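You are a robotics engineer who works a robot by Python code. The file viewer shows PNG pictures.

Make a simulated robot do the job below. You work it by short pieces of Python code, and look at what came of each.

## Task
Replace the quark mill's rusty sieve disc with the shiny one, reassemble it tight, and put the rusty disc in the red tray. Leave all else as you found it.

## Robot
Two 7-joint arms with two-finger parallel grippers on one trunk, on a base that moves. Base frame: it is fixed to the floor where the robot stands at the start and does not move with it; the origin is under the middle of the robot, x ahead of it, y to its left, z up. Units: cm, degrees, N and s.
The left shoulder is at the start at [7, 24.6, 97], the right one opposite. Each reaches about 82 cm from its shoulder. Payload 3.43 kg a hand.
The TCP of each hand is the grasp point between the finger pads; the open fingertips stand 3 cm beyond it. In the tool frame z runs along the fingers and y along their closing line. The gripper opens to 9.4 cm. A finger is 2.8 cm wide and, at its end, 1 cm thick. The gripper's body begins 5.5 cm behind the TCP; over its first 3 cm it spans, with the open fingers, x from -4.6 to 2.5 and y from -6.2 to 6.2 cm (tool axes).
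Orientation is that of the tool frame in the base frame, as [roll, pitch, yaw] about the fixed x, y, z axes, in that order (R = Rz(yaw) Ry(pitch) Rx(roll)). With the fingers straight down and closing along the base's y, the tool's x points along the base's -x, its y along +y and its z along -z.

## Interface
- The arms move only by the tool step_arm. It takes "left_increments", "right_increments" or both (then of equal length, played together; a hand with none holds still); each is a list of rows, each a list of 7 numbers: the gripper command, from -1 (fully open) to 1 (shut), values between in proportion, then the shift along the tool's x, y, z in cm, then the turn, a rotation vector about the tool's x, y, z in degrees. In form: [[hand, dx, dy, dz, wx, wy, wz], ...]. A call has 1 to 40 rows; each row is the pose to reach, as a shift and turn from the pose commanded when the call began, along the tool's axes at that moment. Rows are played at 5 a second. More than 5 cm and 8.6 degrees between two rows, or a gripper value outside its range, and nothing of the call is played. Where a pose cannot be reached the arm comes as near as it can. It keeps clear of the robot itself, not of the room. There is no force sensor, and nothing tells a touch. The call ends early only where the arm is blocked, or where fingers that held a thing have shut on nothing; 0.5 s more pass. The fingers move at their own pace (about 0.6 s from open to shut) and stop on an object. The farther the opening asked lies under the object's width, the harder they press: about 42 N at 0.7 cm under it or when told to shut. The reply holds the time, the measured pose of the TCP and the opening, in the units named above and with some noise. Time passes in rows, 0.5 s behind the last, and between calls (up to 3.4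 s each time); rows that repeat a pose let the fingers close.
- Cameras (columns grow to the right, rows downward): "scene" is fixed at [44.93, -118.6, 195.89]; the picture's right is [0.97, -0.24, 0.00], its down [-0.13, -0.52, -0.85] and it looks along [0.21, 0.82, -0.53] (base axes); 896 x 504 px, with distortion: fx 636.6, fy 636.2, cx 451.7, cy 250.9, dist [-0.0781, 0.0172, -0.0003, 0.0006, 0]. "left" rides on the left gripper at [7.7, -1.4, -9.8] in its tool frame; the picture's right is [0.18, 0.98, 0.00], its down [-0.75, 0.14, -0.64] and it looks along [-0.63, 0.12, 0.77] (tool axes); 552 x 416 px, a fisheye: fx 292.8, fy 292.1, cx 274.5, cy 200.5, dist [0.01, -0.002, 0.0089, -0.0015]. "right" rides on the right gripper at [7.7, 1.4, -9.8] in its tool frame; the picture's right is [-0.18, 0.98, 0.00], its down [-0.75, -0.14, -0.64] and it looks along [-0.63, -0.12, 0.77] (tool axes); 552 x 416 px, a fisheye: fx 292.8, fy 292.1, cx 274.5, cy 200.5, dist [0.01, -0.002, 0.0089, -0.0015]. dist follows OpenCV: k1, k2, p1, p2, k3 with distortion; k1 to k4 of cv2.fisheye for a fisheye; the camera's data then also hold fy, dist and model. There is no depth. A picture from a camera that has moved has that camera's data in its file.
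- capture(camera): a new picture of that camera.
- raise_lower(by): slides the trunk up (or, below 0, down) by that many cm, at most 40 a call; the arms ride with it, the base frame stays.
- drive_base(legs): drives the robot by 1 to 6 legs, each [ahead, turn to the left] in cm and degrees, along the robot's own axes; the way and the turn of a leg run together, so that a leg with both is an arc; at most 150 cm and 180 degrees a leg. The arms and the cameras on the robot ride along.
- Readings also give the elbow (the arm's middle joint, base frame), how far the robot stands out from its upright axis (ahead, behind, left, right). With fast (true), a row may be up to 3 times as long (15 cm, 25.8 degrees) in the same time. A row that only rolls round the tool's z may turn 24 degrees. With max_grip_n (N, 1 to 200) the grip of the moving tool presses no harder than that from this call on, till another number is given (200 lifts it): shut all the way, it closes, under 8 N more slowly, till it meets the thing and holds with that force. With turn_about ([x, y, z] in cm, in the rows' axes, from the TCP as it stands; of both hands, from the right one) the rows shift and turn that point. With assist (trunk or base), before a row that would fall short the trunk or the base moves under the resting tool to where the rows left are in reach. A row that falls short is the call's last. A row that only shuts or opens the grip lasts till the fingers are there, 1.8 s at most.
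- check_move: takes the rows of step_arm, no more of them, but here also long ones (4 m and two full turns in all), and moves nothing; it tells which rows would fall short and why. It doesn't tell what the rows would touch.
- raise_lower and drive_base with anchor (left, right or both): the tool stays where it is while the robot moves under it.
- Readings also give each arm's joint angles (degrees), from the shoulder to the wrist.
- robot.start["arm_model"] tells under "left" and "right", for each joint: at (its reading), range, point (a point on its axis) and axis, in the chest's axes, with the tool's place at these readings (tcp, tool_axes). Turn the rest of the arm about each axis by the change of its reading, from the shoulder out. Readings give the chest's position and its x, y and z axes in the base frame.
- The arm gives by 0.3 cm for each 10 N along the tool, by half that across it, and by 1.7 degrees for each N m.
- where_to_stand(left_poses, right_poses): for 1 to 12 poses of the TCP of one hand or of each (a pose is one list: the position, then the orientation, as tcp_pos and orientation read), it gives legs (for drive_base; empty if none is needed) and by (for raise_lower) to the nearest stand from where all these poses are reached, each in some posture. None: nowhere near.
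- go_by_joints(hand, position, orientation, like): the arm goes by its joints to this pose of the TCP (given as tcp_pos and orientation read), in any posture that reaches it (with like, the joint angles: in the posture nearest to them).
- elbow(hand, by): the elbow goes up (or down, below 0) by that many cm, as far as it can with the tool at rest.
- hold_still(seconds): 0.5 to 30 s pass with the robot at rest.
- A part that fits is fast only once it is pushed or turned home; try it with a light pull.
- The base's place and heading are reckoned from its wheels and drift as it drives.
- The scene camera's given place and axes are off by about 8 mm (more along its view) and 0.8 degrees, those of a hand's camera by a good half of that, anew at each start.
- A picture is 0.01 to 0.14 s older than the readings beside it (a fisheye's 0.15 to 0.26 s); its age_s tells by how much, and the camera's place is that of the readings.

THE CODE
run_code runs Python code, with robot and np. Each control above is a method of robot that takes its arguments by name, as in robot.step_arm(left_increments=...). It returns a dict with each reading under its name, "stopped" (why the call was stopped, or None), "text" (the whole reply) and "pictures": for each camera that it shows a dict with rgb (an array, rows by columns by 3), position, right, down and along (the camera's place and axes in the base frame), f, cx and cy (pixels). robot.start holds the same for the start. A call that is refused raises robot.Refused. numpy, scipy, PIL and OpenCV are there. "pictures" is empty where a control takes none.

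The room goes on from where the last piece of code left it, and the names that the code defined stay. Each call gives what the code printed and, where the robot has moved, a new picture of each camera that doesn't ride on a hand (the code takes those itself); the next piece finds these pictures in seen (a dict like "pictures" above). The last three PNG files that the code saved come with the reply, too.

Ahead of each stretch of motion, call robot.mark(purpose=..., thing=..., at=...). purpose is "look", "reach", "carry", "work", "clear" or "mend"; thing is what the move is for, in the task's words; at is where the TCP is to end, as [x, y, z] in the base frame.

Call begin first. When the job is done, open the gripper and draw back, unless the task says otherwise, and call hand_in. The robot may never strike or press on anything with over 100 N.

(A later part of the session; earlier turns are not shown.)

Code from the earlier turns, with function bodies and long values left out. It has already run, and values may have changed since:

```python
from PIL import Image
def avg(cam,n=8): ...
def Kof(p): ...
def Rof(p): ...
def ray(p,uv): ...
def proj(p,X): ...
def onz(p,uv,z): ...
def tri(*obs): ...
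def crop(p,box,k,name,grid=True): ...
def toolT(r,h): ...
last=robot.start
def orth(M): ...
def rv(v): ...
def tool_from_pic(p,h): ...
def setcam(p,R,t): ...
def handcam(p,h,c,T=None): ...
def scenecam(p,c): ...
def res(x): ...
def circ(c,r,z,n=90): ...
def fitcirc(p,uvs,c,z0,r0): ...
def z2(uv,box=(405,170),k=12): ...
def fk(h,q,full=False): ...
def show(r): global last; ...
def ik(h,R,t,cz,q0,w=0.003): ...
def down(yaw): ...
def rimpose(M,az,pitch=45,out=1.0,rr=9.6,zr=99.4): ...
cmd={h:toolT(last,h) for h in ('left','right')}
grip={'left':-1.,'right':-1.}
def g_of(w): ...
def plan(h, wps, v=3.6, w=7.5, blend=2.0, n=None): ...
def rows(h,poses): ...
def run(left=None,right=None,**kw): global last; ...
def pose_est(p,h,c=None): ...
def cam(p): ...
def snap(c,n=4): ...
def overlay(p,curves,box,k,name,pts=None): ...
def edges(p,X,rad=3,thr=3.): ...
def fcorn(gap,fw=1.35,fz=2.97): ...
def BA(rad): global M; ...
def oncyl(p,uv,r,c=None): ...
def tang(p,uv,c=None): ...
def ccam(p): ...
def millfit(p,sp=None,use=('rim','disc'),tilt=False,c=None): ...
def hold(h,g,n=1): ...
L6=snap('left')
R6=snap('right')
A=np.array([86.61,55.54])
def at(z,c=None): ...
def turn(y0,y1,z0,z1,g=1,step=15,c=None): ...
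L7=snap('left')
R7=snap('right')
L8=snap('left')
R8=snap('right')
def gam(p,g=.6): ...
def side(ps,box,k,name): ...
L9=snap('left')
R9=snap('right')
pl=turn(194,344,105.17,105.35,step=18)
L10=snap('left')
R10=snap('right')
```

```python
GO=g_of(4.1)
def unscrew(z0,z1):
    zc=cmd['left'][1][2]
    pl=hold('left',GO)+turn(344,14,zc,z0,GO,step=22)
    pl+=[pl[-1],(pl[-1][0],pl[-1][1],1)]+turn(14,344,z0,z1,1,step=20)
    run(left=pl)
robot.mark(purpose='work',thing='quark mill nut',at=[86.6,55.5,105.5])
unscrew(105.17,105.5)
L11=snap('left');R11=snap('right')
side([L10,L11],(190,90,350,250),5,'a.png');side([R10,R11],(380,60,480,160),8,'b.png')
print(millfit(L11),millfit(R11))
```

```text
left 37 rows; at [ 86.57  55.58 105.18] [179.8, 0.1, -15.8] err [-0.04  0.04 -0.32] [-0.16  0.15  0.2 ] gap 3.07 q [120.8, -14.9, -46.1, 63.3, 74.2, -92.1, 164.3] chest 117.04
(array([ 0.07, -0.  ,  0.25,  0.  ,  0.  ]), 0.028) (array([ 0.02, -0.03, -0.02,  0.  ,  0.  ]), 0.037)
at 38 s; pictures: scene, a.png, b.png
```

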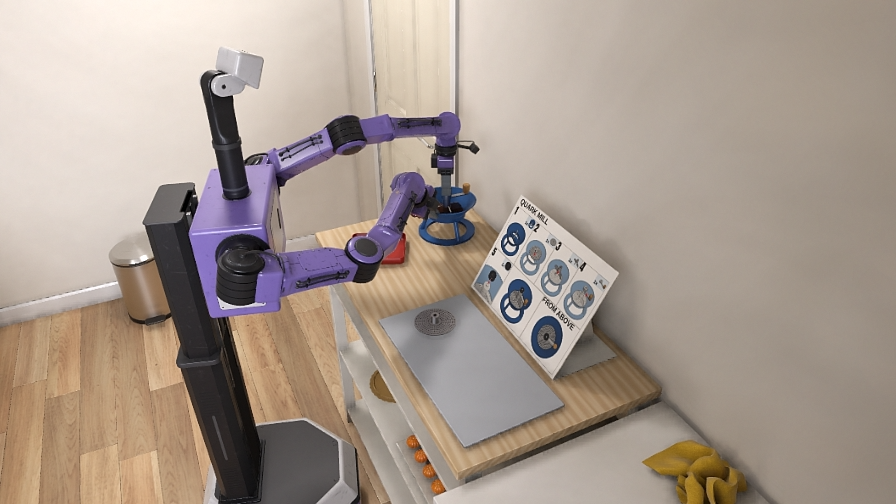

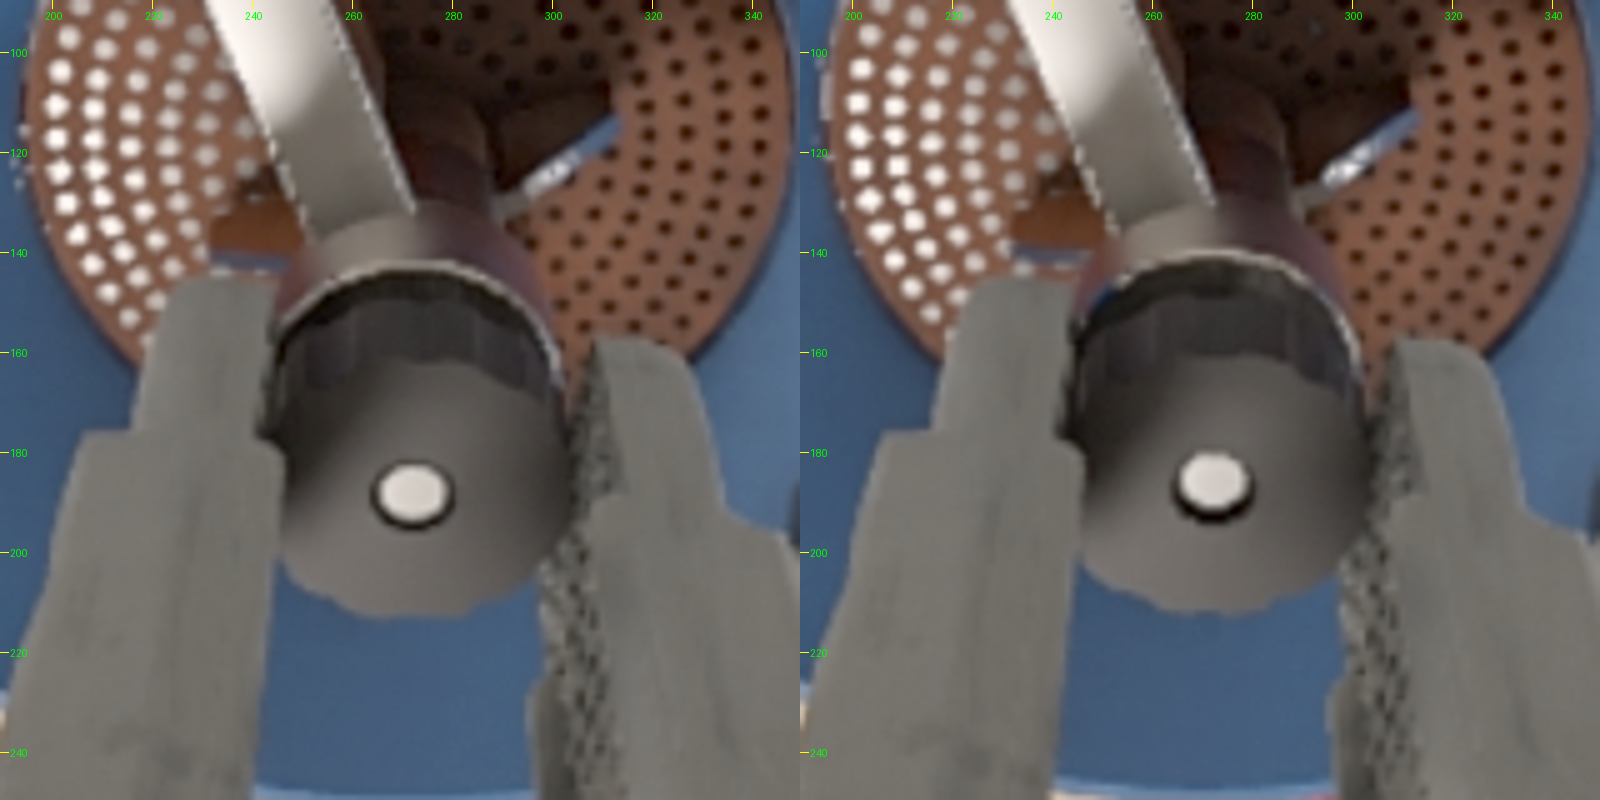

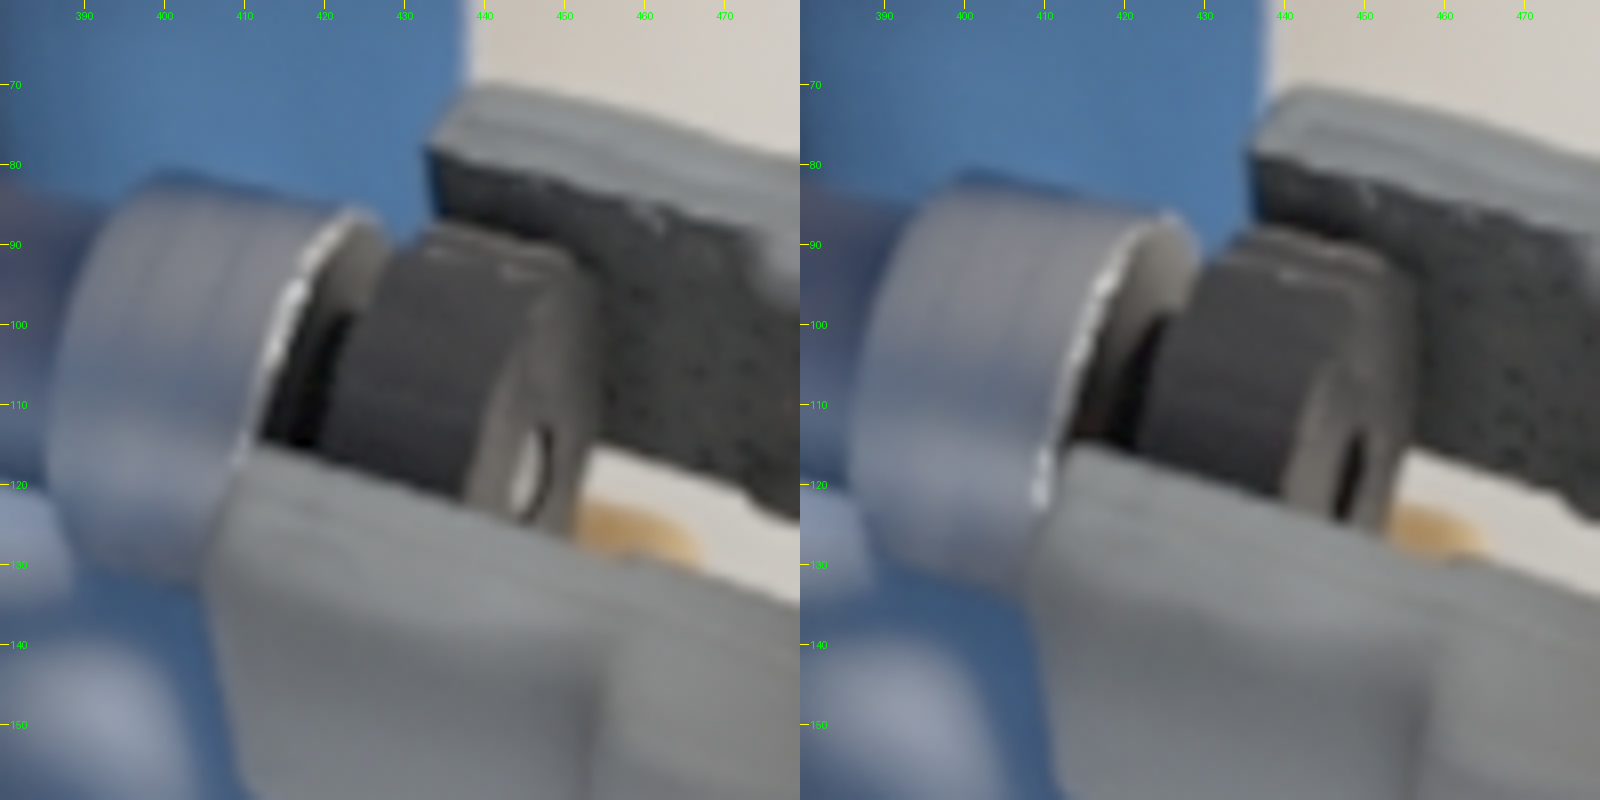

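```python
unscrew(105.30,105.64)
L12=snap('left');R12=snap('right')
side([L11,L12],(190,90,350,250),5,'a.png');side([R11,R12],(380,60,480,160),8,'b.png')
print(millfit(L12),millfit(R12))
```

```text
left 37 rows; at [ 86.46  55.64 105.51] [179.9, 0.1, -16.0] err [-0.15  0.1  -0.13] [-0.07  0.12  0.  ] gap 3.07 q [120.6, -15.0, -47.0, 63.1, 75.3, -92.8, 164.1] chest 116.95
(array([-0.01,  0.02,  0.15,  0.  ,  0.  ]), 0.024) (array([ 0.02, -0.03, -0.03,  0.  ,  0.  ]), 0.045)
at 47 s; pictures: scene, a.png, b.png
```

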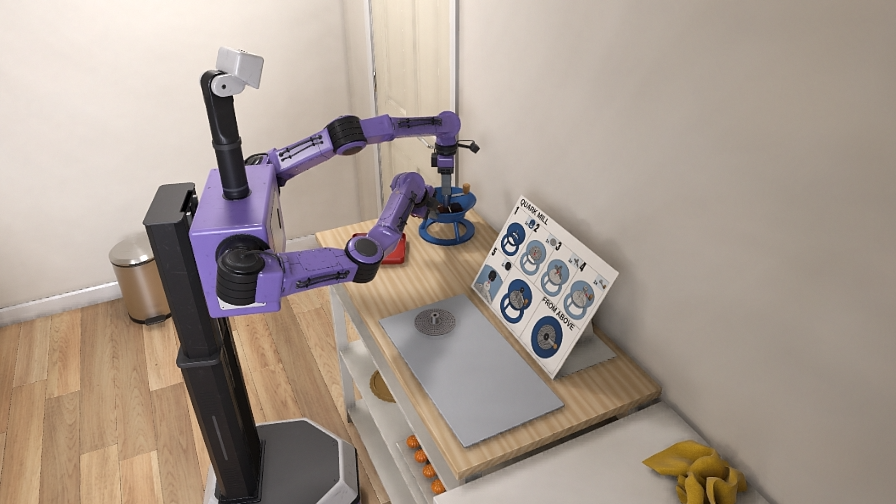

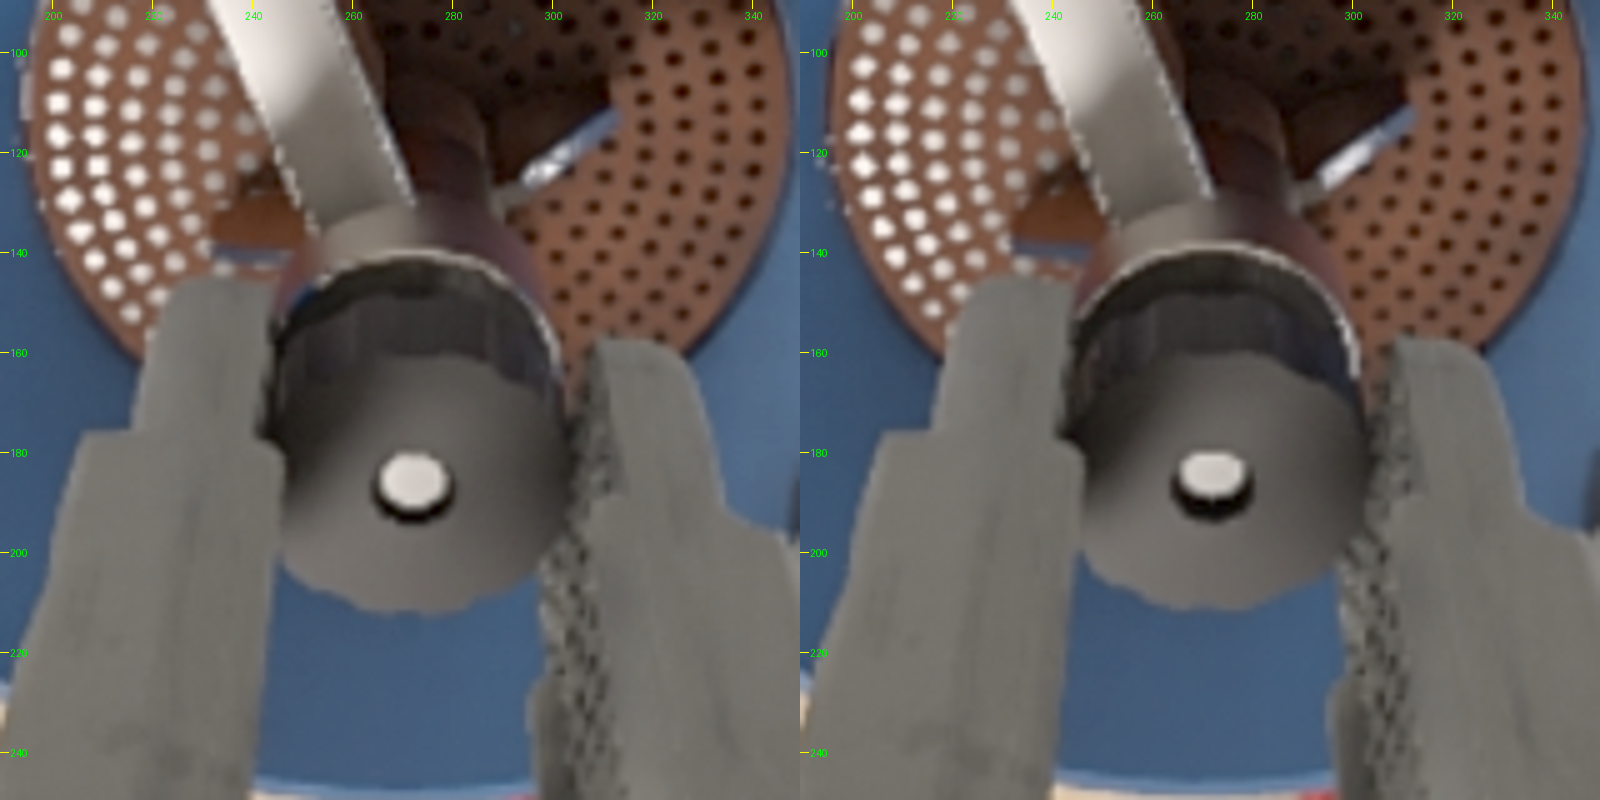

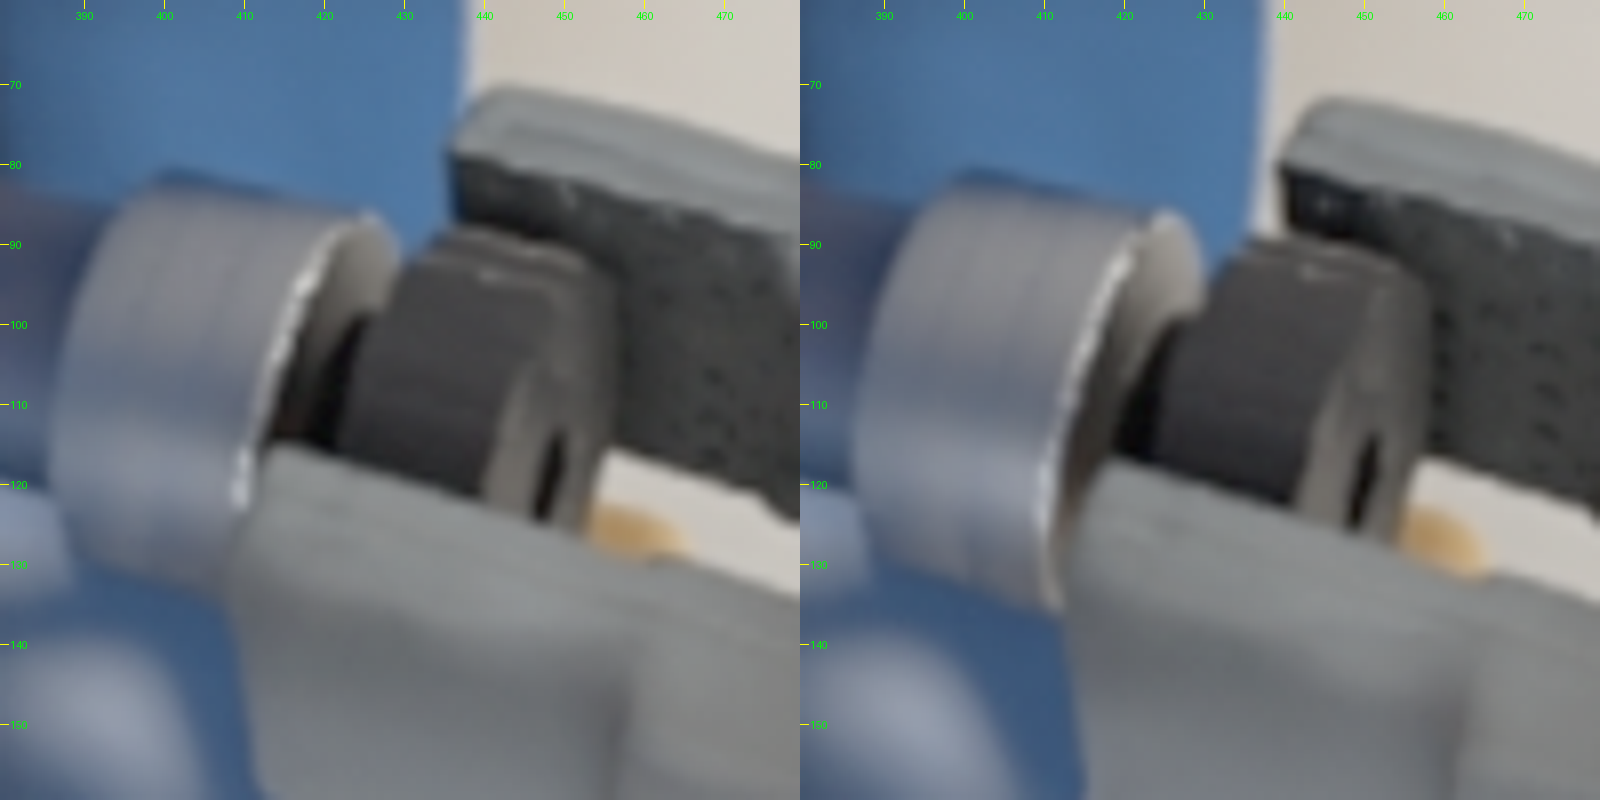

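```python
run(left=[(down(344),at(105.8),1),(down(344),at(105.94),1)])
L13=snap('left');R13=snap('right')
side([L12,L13],(190,90,350,250),5,'a.png');side([R12,R13],(380,60,480,160),8,'b.png')
print(millfit(L13),millfit(R13))
```

```text
left 2 rows; at [ 86.46  55.64 105.51] [179.9, 0.1, -16.0] err [-0.15  0.1  -0.43] [-0.07  0.12  0.  ] gap 3.07 q [120.7, -15.1, -46.9, 63.2, 75.2, -92.8, 164.0] chest 116.94
(array([-0.08, -0.13,  0.13,  0.  ,  0.  ]), 0.031) (array([ 0.02, -0.03, -0.02,  0.  ,  0.  ]), 0.043)
at 48 s; pictures: scene, a.png, b.png
```

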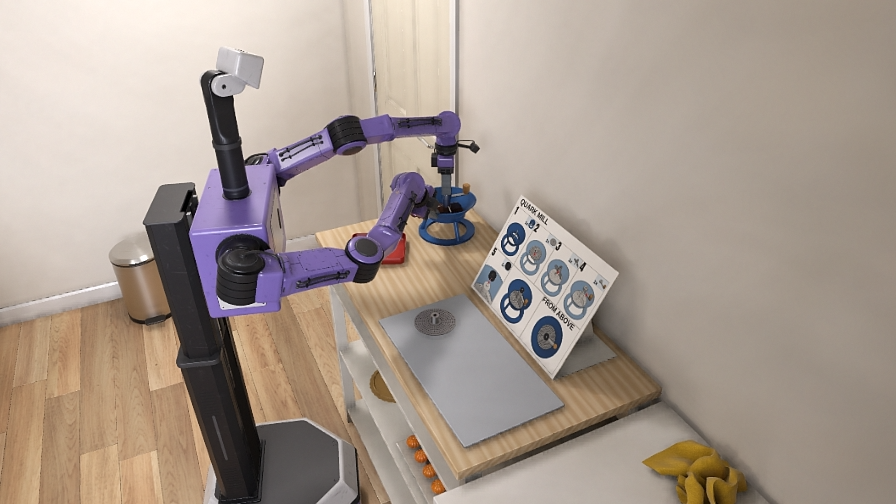

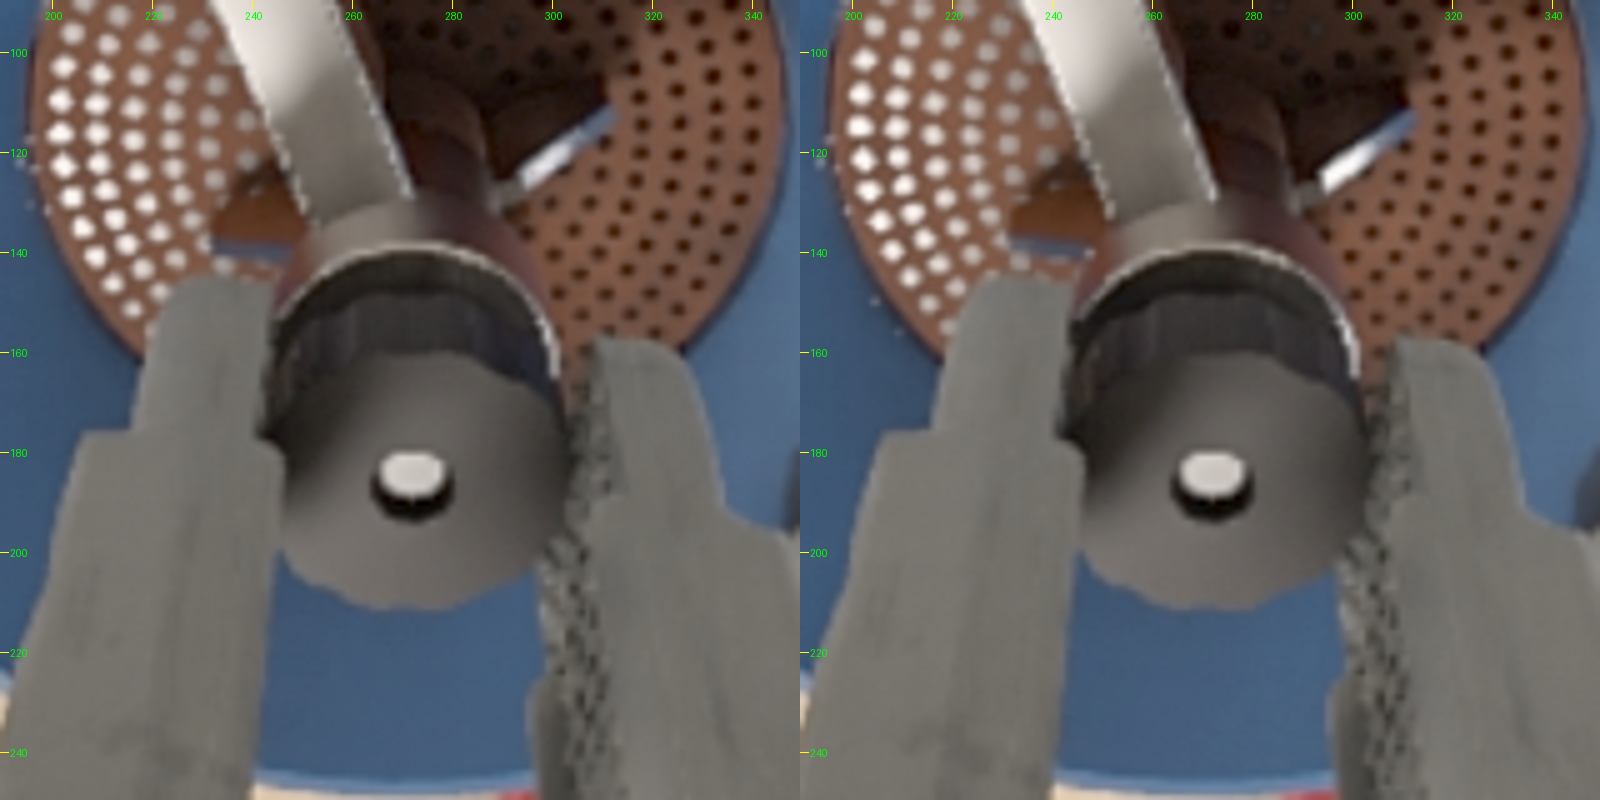

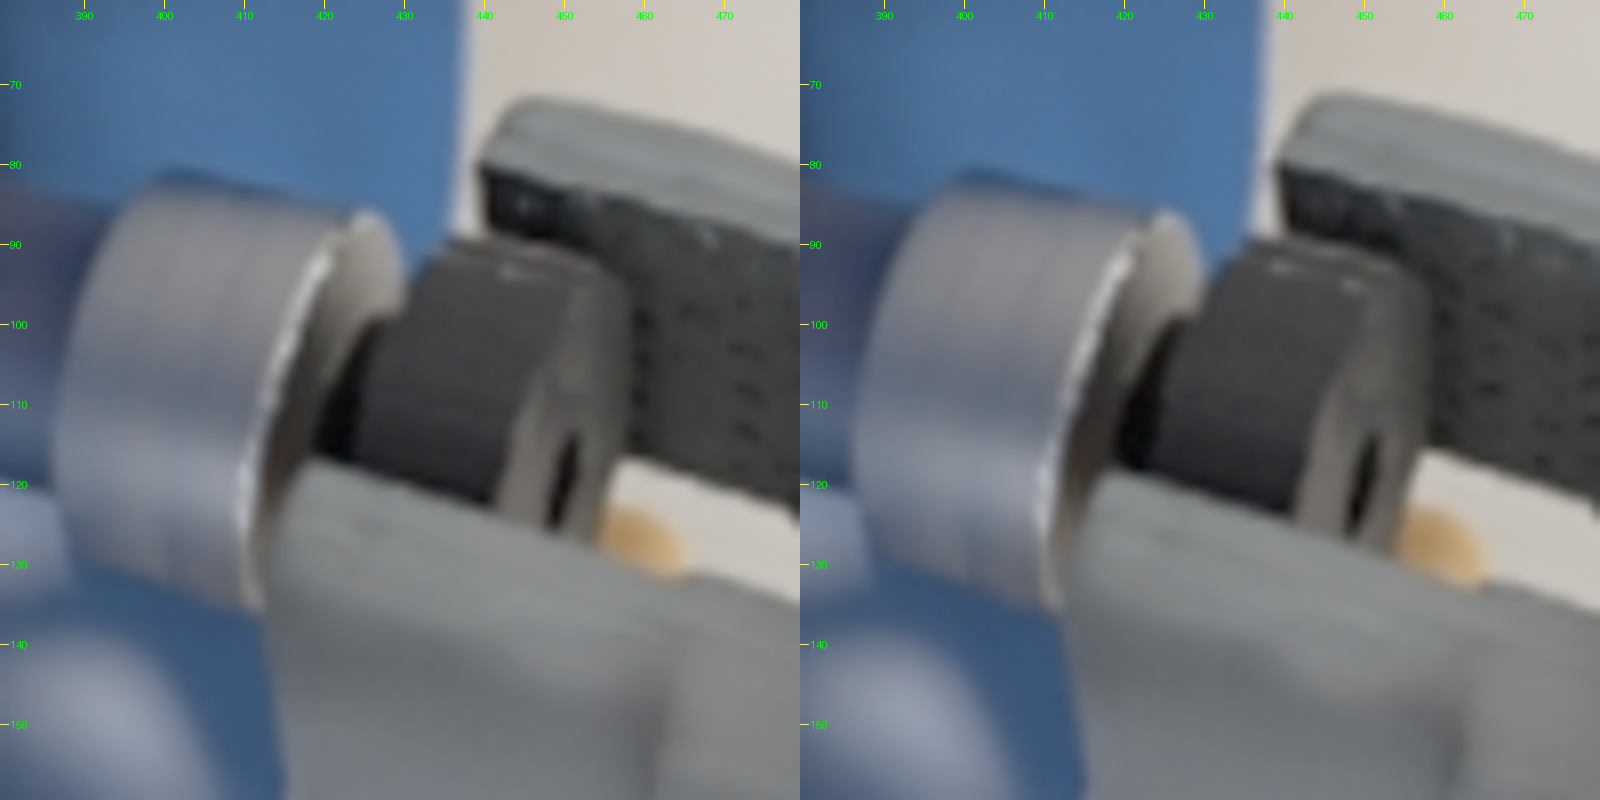

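```python
def unscrew(z0,z1):
    pl=[(down(344),at(z0+.1),1),(down(344),at(z0+.1),GO)]+turn(344,14,z0+.1,z0,GO,step=22)
    pl+=[pl[-1],(pl[-1][0],pl[-1][1],1)]
    t=turn(14,344,z0,z0+.13,1,step=20)
    for i in range(5): t[-5+i]=(t[-5+i][0],t[-5+i][1]+[0,0,(z1-z0-.13)*(i+1)/5],1)
    run(left=pl+t)
unscrew(105.40,105.85)
L14=snap('left');R14=snap('right')
side([L13,L14],(190,90,350,250),5,'a.png');side([R13,R14],(380,60,480,160),8,'b.png')
print(millfit(L14),millfit(R14))
```

```text
left 38 rows; at [ 86.42  55.67 105.46] [-180.0, 0.2, -15.8] err [-0.19  0.13 -0.39] [0.05 0.19 0.2 ] gap 3.07 q [120.8, -15.1, -46.7, 63.2, 74.7, -92.7, 164.5] chest 116.89
(array([ 0.14, -0.05,  0.4 ,  0.  ,  0.  ]), 0.029) (array([ 0.03, -0.02, -0.04,  0.  ,  0.  ]), 0.045)
at 56 s; pictures: scene, a.png, b.png
```

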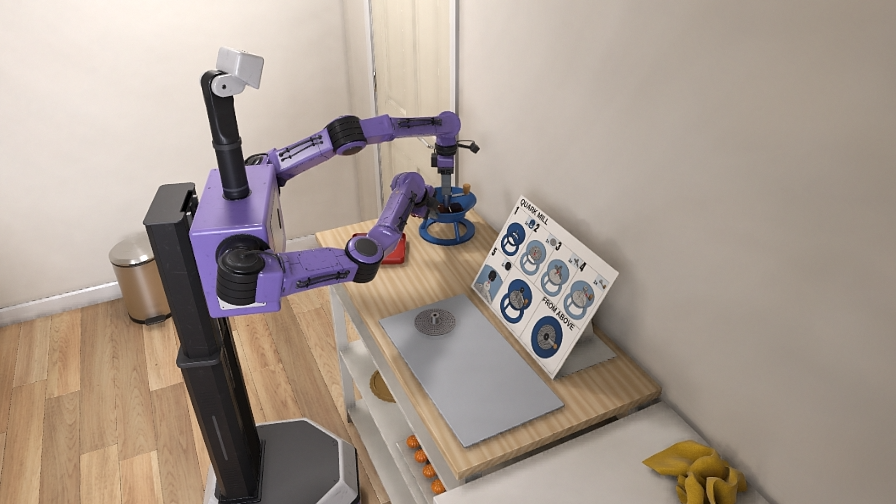

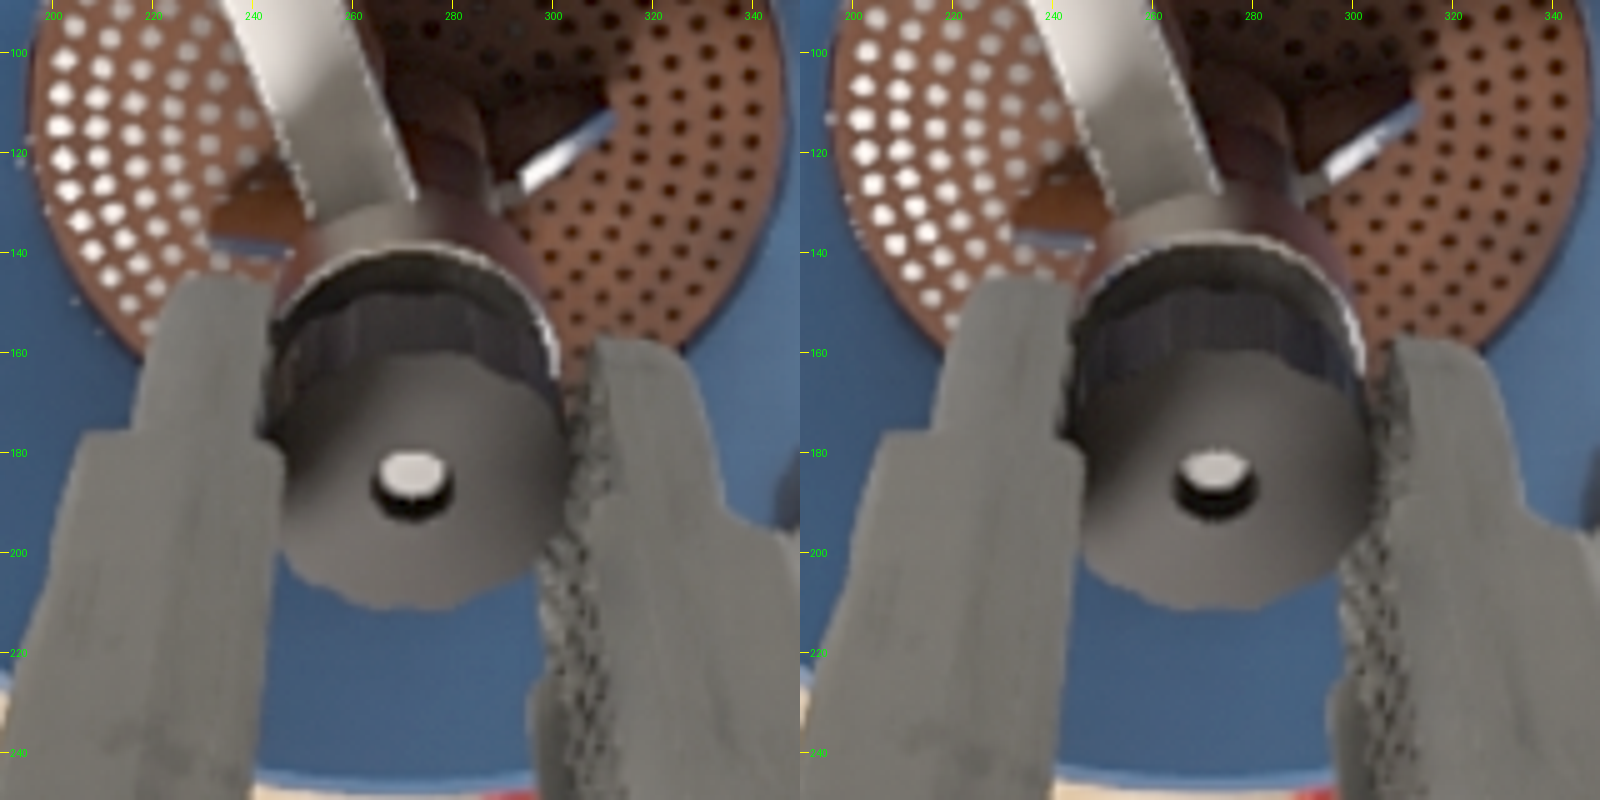

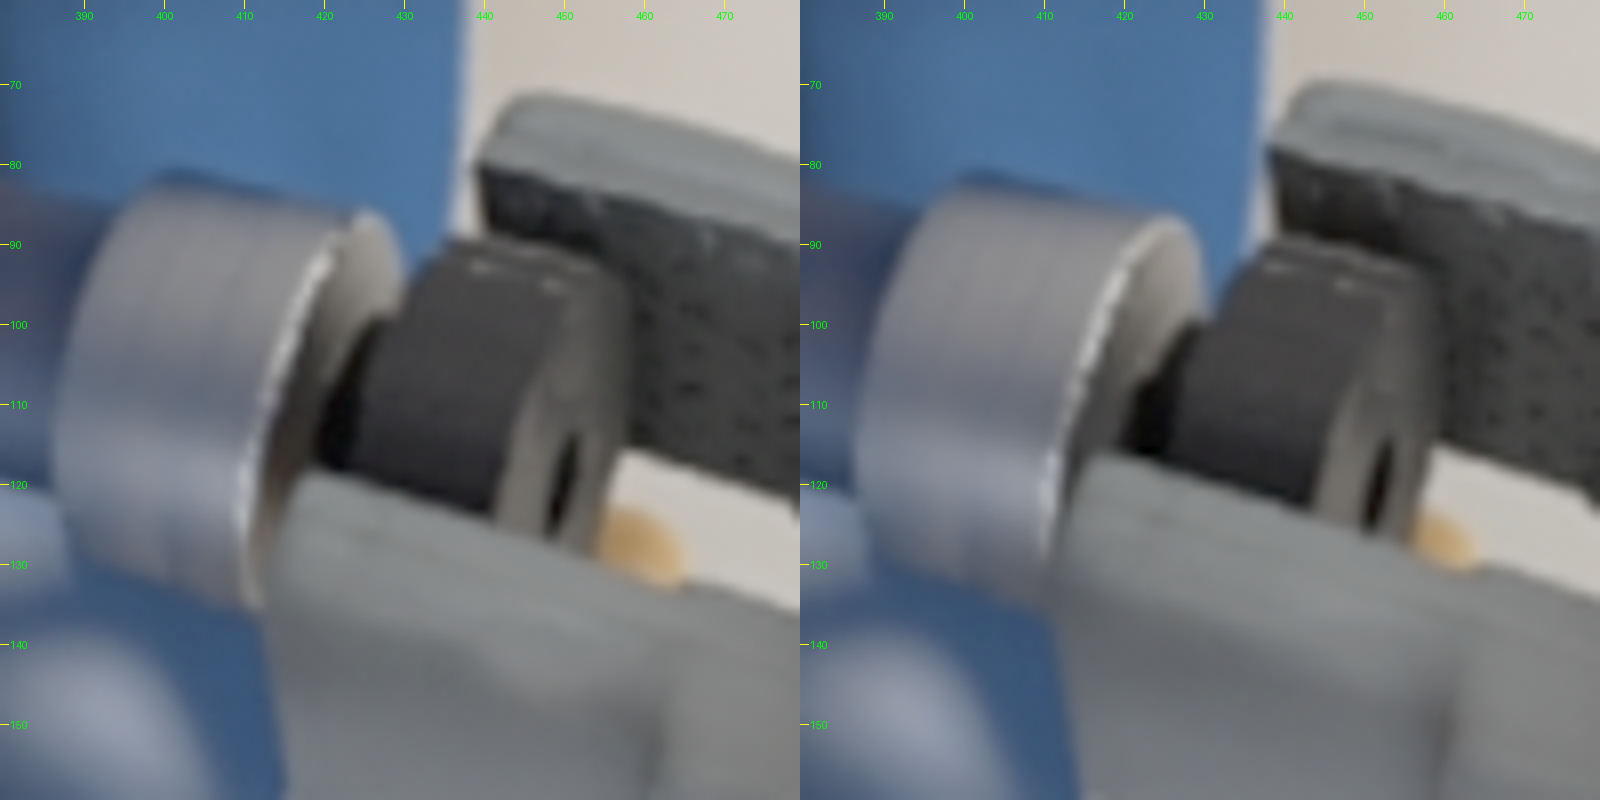

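```python
def rewind(z0):
    run(left=[(down(344),at(z0+.05),1),(down(344),at(z0+.05),GO)]+turn(344,14,z0+.05,z0,GO,step=22))
def stroke(z0,z1):
    pl=[(down(14),at(z0),GO),(down(14),at(z0),1)] if np.linalg.norm(cmd['left'][1]-at(z0))>.01 else [(down(14),at(z0),1)]
    t=turn(14,344,z0,z0+.12,1,step=20)
    for i in range(5): t[-5+i]=(t[-5+i][0],t[-5+i][1]+[0,0,(z1-z0-.12)*(i+1)/5],1)
    run(left=pl+t)
rewind(105.5)
L15=snap('left');R15=snap('right')
side([L6,L15],(190,90,350,250),5,'a.png');side([R6,R15],(380,50,490,170),7,'b.png')
print(millfit(L6,use=('rim',)),millfit(L15,use=('rim',)),millfit(L15),millfit(R15),tool_from_pic(L15,'left')[1],last['chest position'],last['right_tcp_pos'])
```

```text
left 18 rows; at [ 86.41  55.65 105.5 ] [179.9, 0.0, 13.7] err [-0.2   0.11  0.  ] [-0.1  -0.02 -0.3 ] gap 4.07 q [131.3, 2.3, -15.0, 63.4, 33.9, -81.5, -154.5] chest 116.86
(array([0. , 0. , 0.1, 0. , 0. ]), 0.012) (array([ 0.1 , -0.06,  0.03,  0.  ,  0.  ]), 0.001) (array([ 0.1 , -0.06,  0.03,  0.  ,  0.  ]), 0.015) (array([ 0.05, -0.04, -0.04,  0.  ,  0.  ]), 0.054) [ 86.61  55.7  105.47] [22.5, 25.46, 116.86] [80.15, 48.25, 100.33]
at 61 s; pictures: scene, a.png, b.png
```

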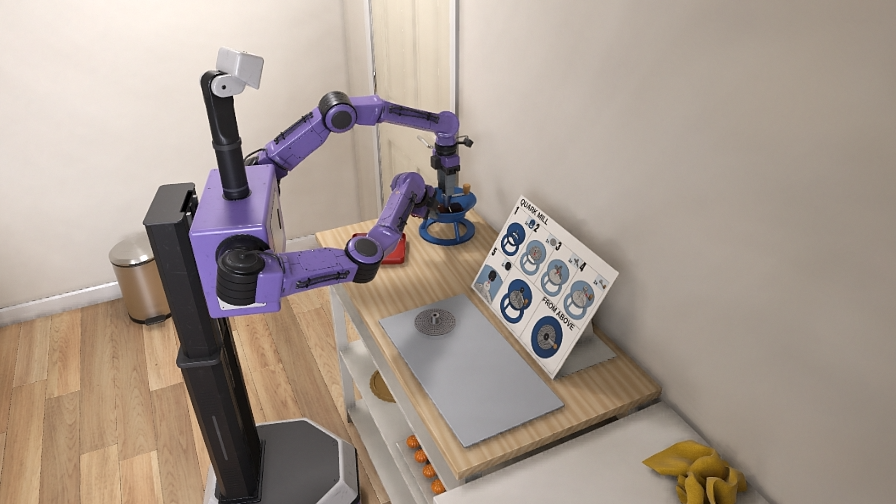

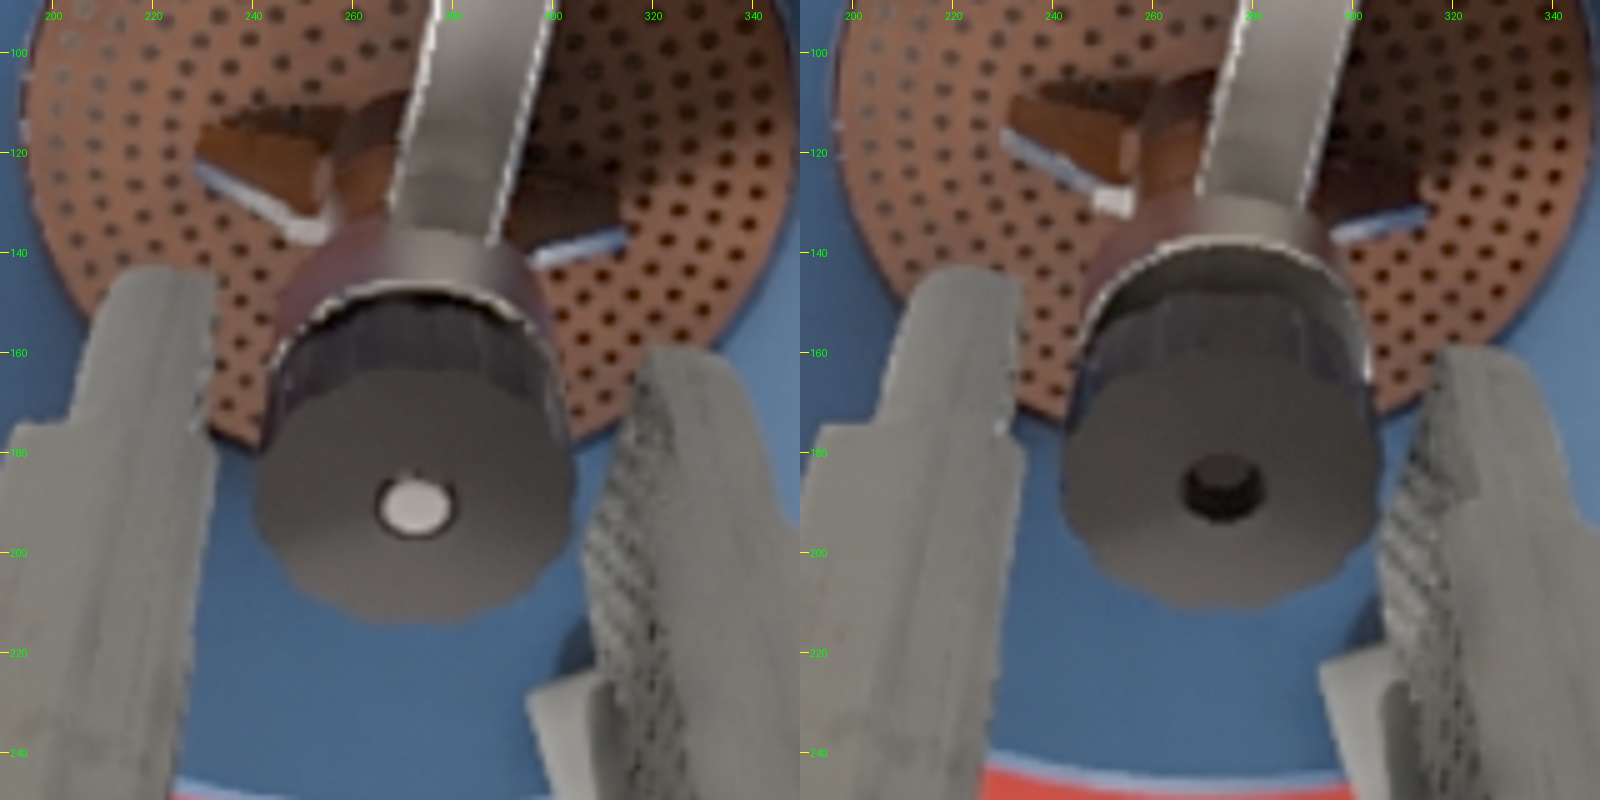

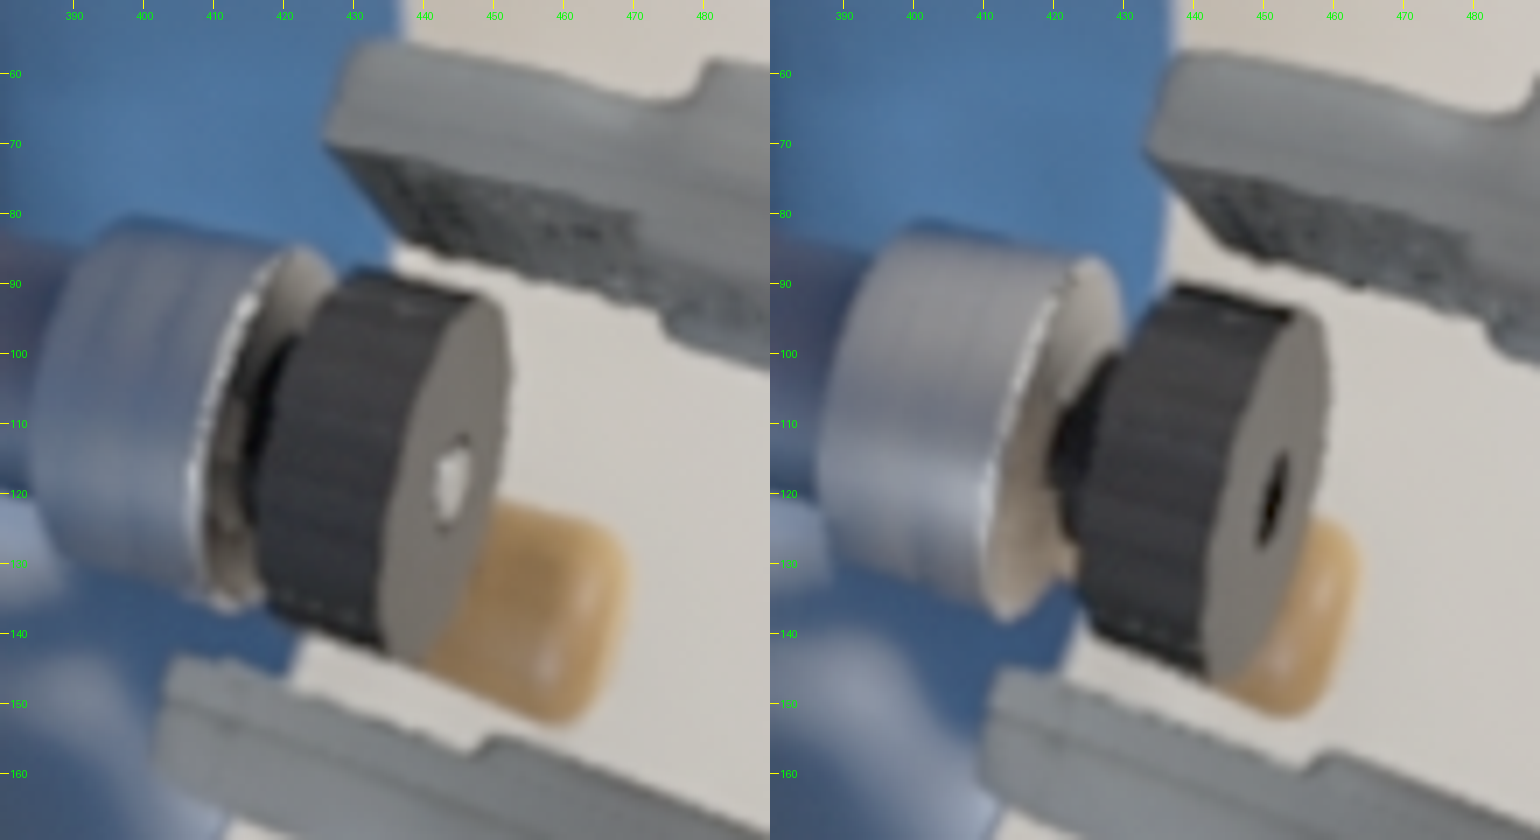

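```python
A=np.array([86.71,55.49])
stroke(105.45,105.9)
L16=snap('left');R16=snap('right')
side([L14,L16],(190,90,350,250),5,'a.png');side([R14,R16],(380,50,490,170),7,'b.png')
print(millfit(L16,use=('rim',)),millfit(R16))
```

```text
left 20 rows; at [ 86.64  55.58 105.8 ] [-179.9, 0.2, -15.6] err [-0.07  0.09 -0.1 ] [0.15 0.17 0.4 ] gap 3.07 q [121.2, -14.7, -46.0, 62.7, 73.8, -92.6, 165.2] chest 117.06
(array([ 0.09, -0.02,  0.09,  0.  ,  0.  ]), 0.009) (array([ 0.04, -0.03, -0.03,  0.  ,  0.  ]), 0.057)
at 65 s; pictures: scene, a.png, b.png
```

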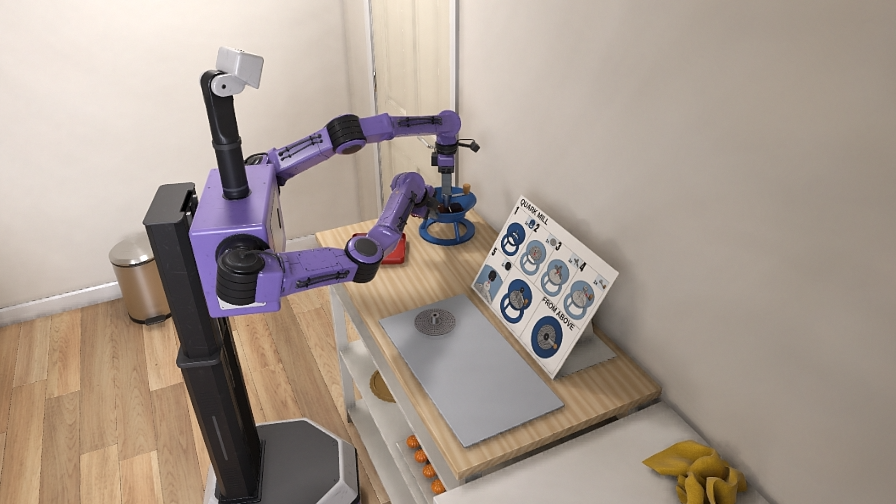

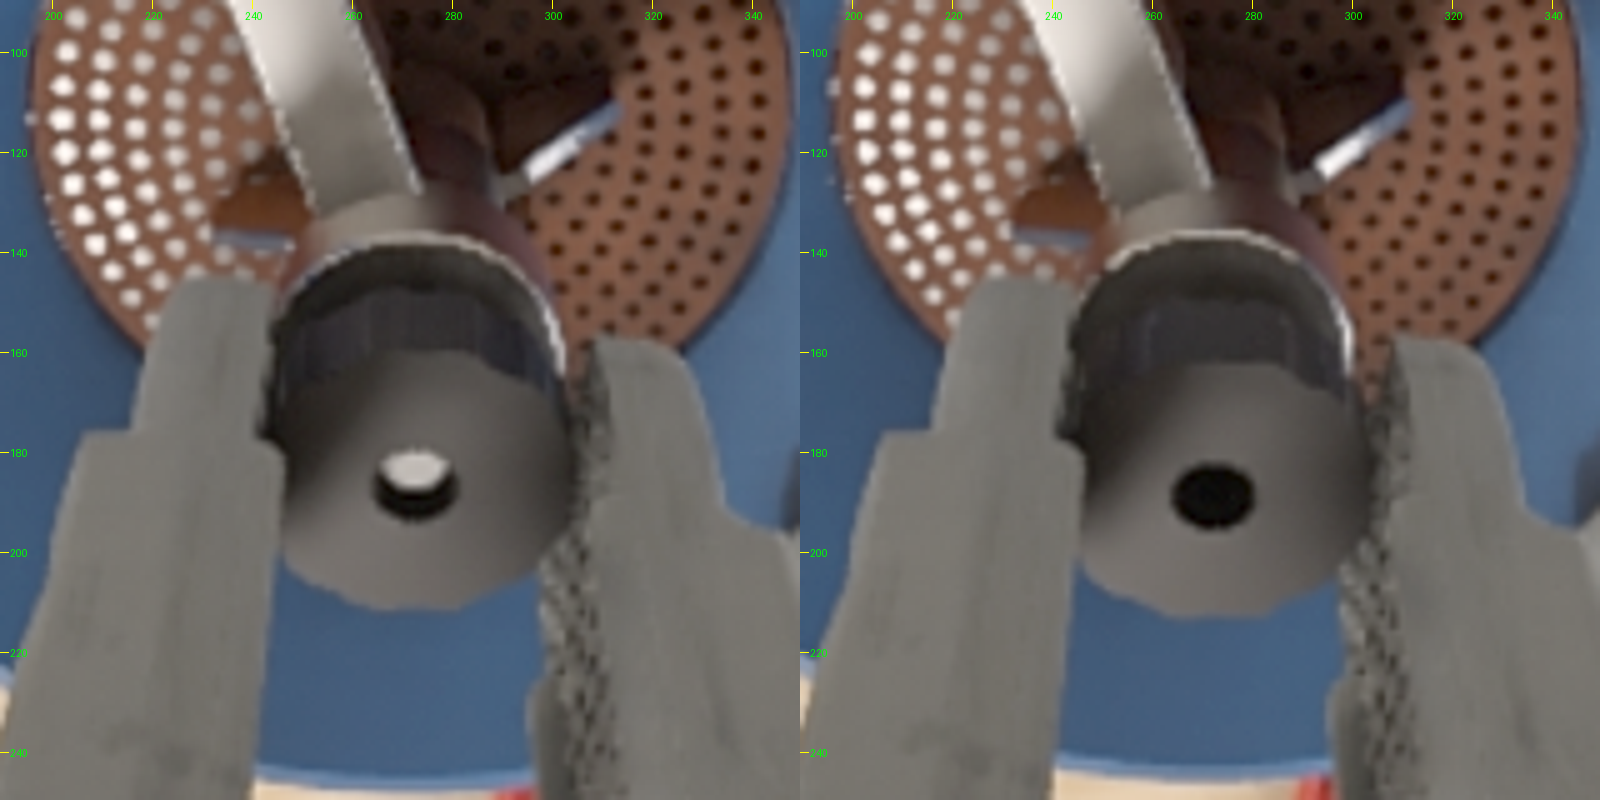

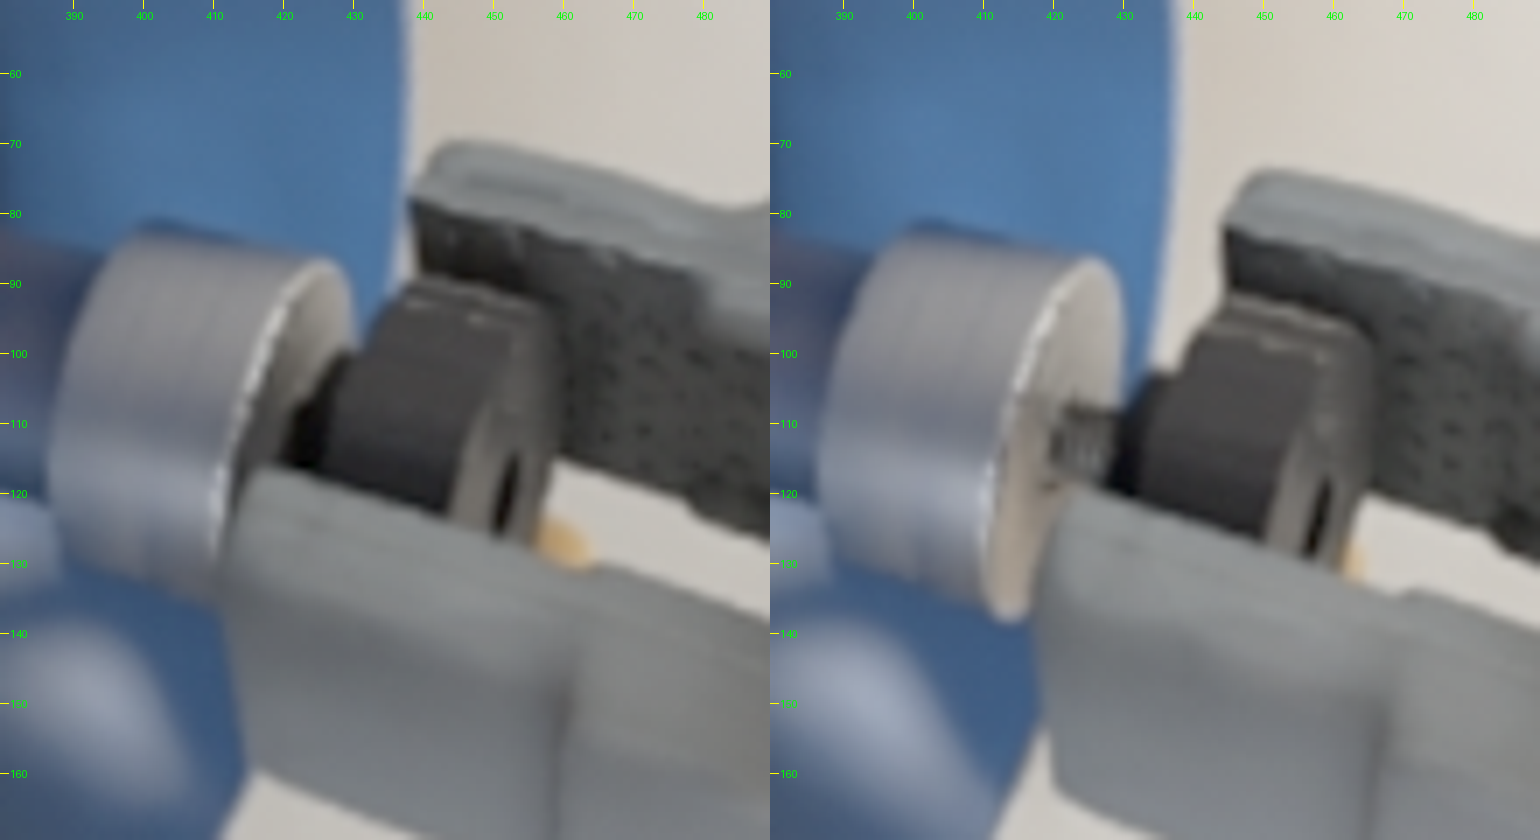

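```python
robot.mark(purpose='carry',thing='quark mill nut',at=[66,27,91.6])
run(left=plan('left',[(at(108.6),None,None,1.0)],blend=1))
L17=snap('left');R17=snap('right')
side([L16,L17],(190,90,350,250),5,'a.png');crop(gam(R17),(330,40,552,200),6,'b.png')
print(millfit(L17,use=('rim',)))
```

```text
left 4 rows; at [ 86.56  55.44 108.59] [180.0, 0.0, -15.9] err [-0.15 -0.05 -0.01] [-0.   0.   0.1] gap 3.07 q [123.2, -14.5, -46.7, 61.3, 74.8, -96.7, 167.2] chest 116.93
(array([-0.03, -0.1 , -0.1 ,  0.  ,  0.  ]), 0.015)
at 66 s; pictures: scene, a.png, b.png
```

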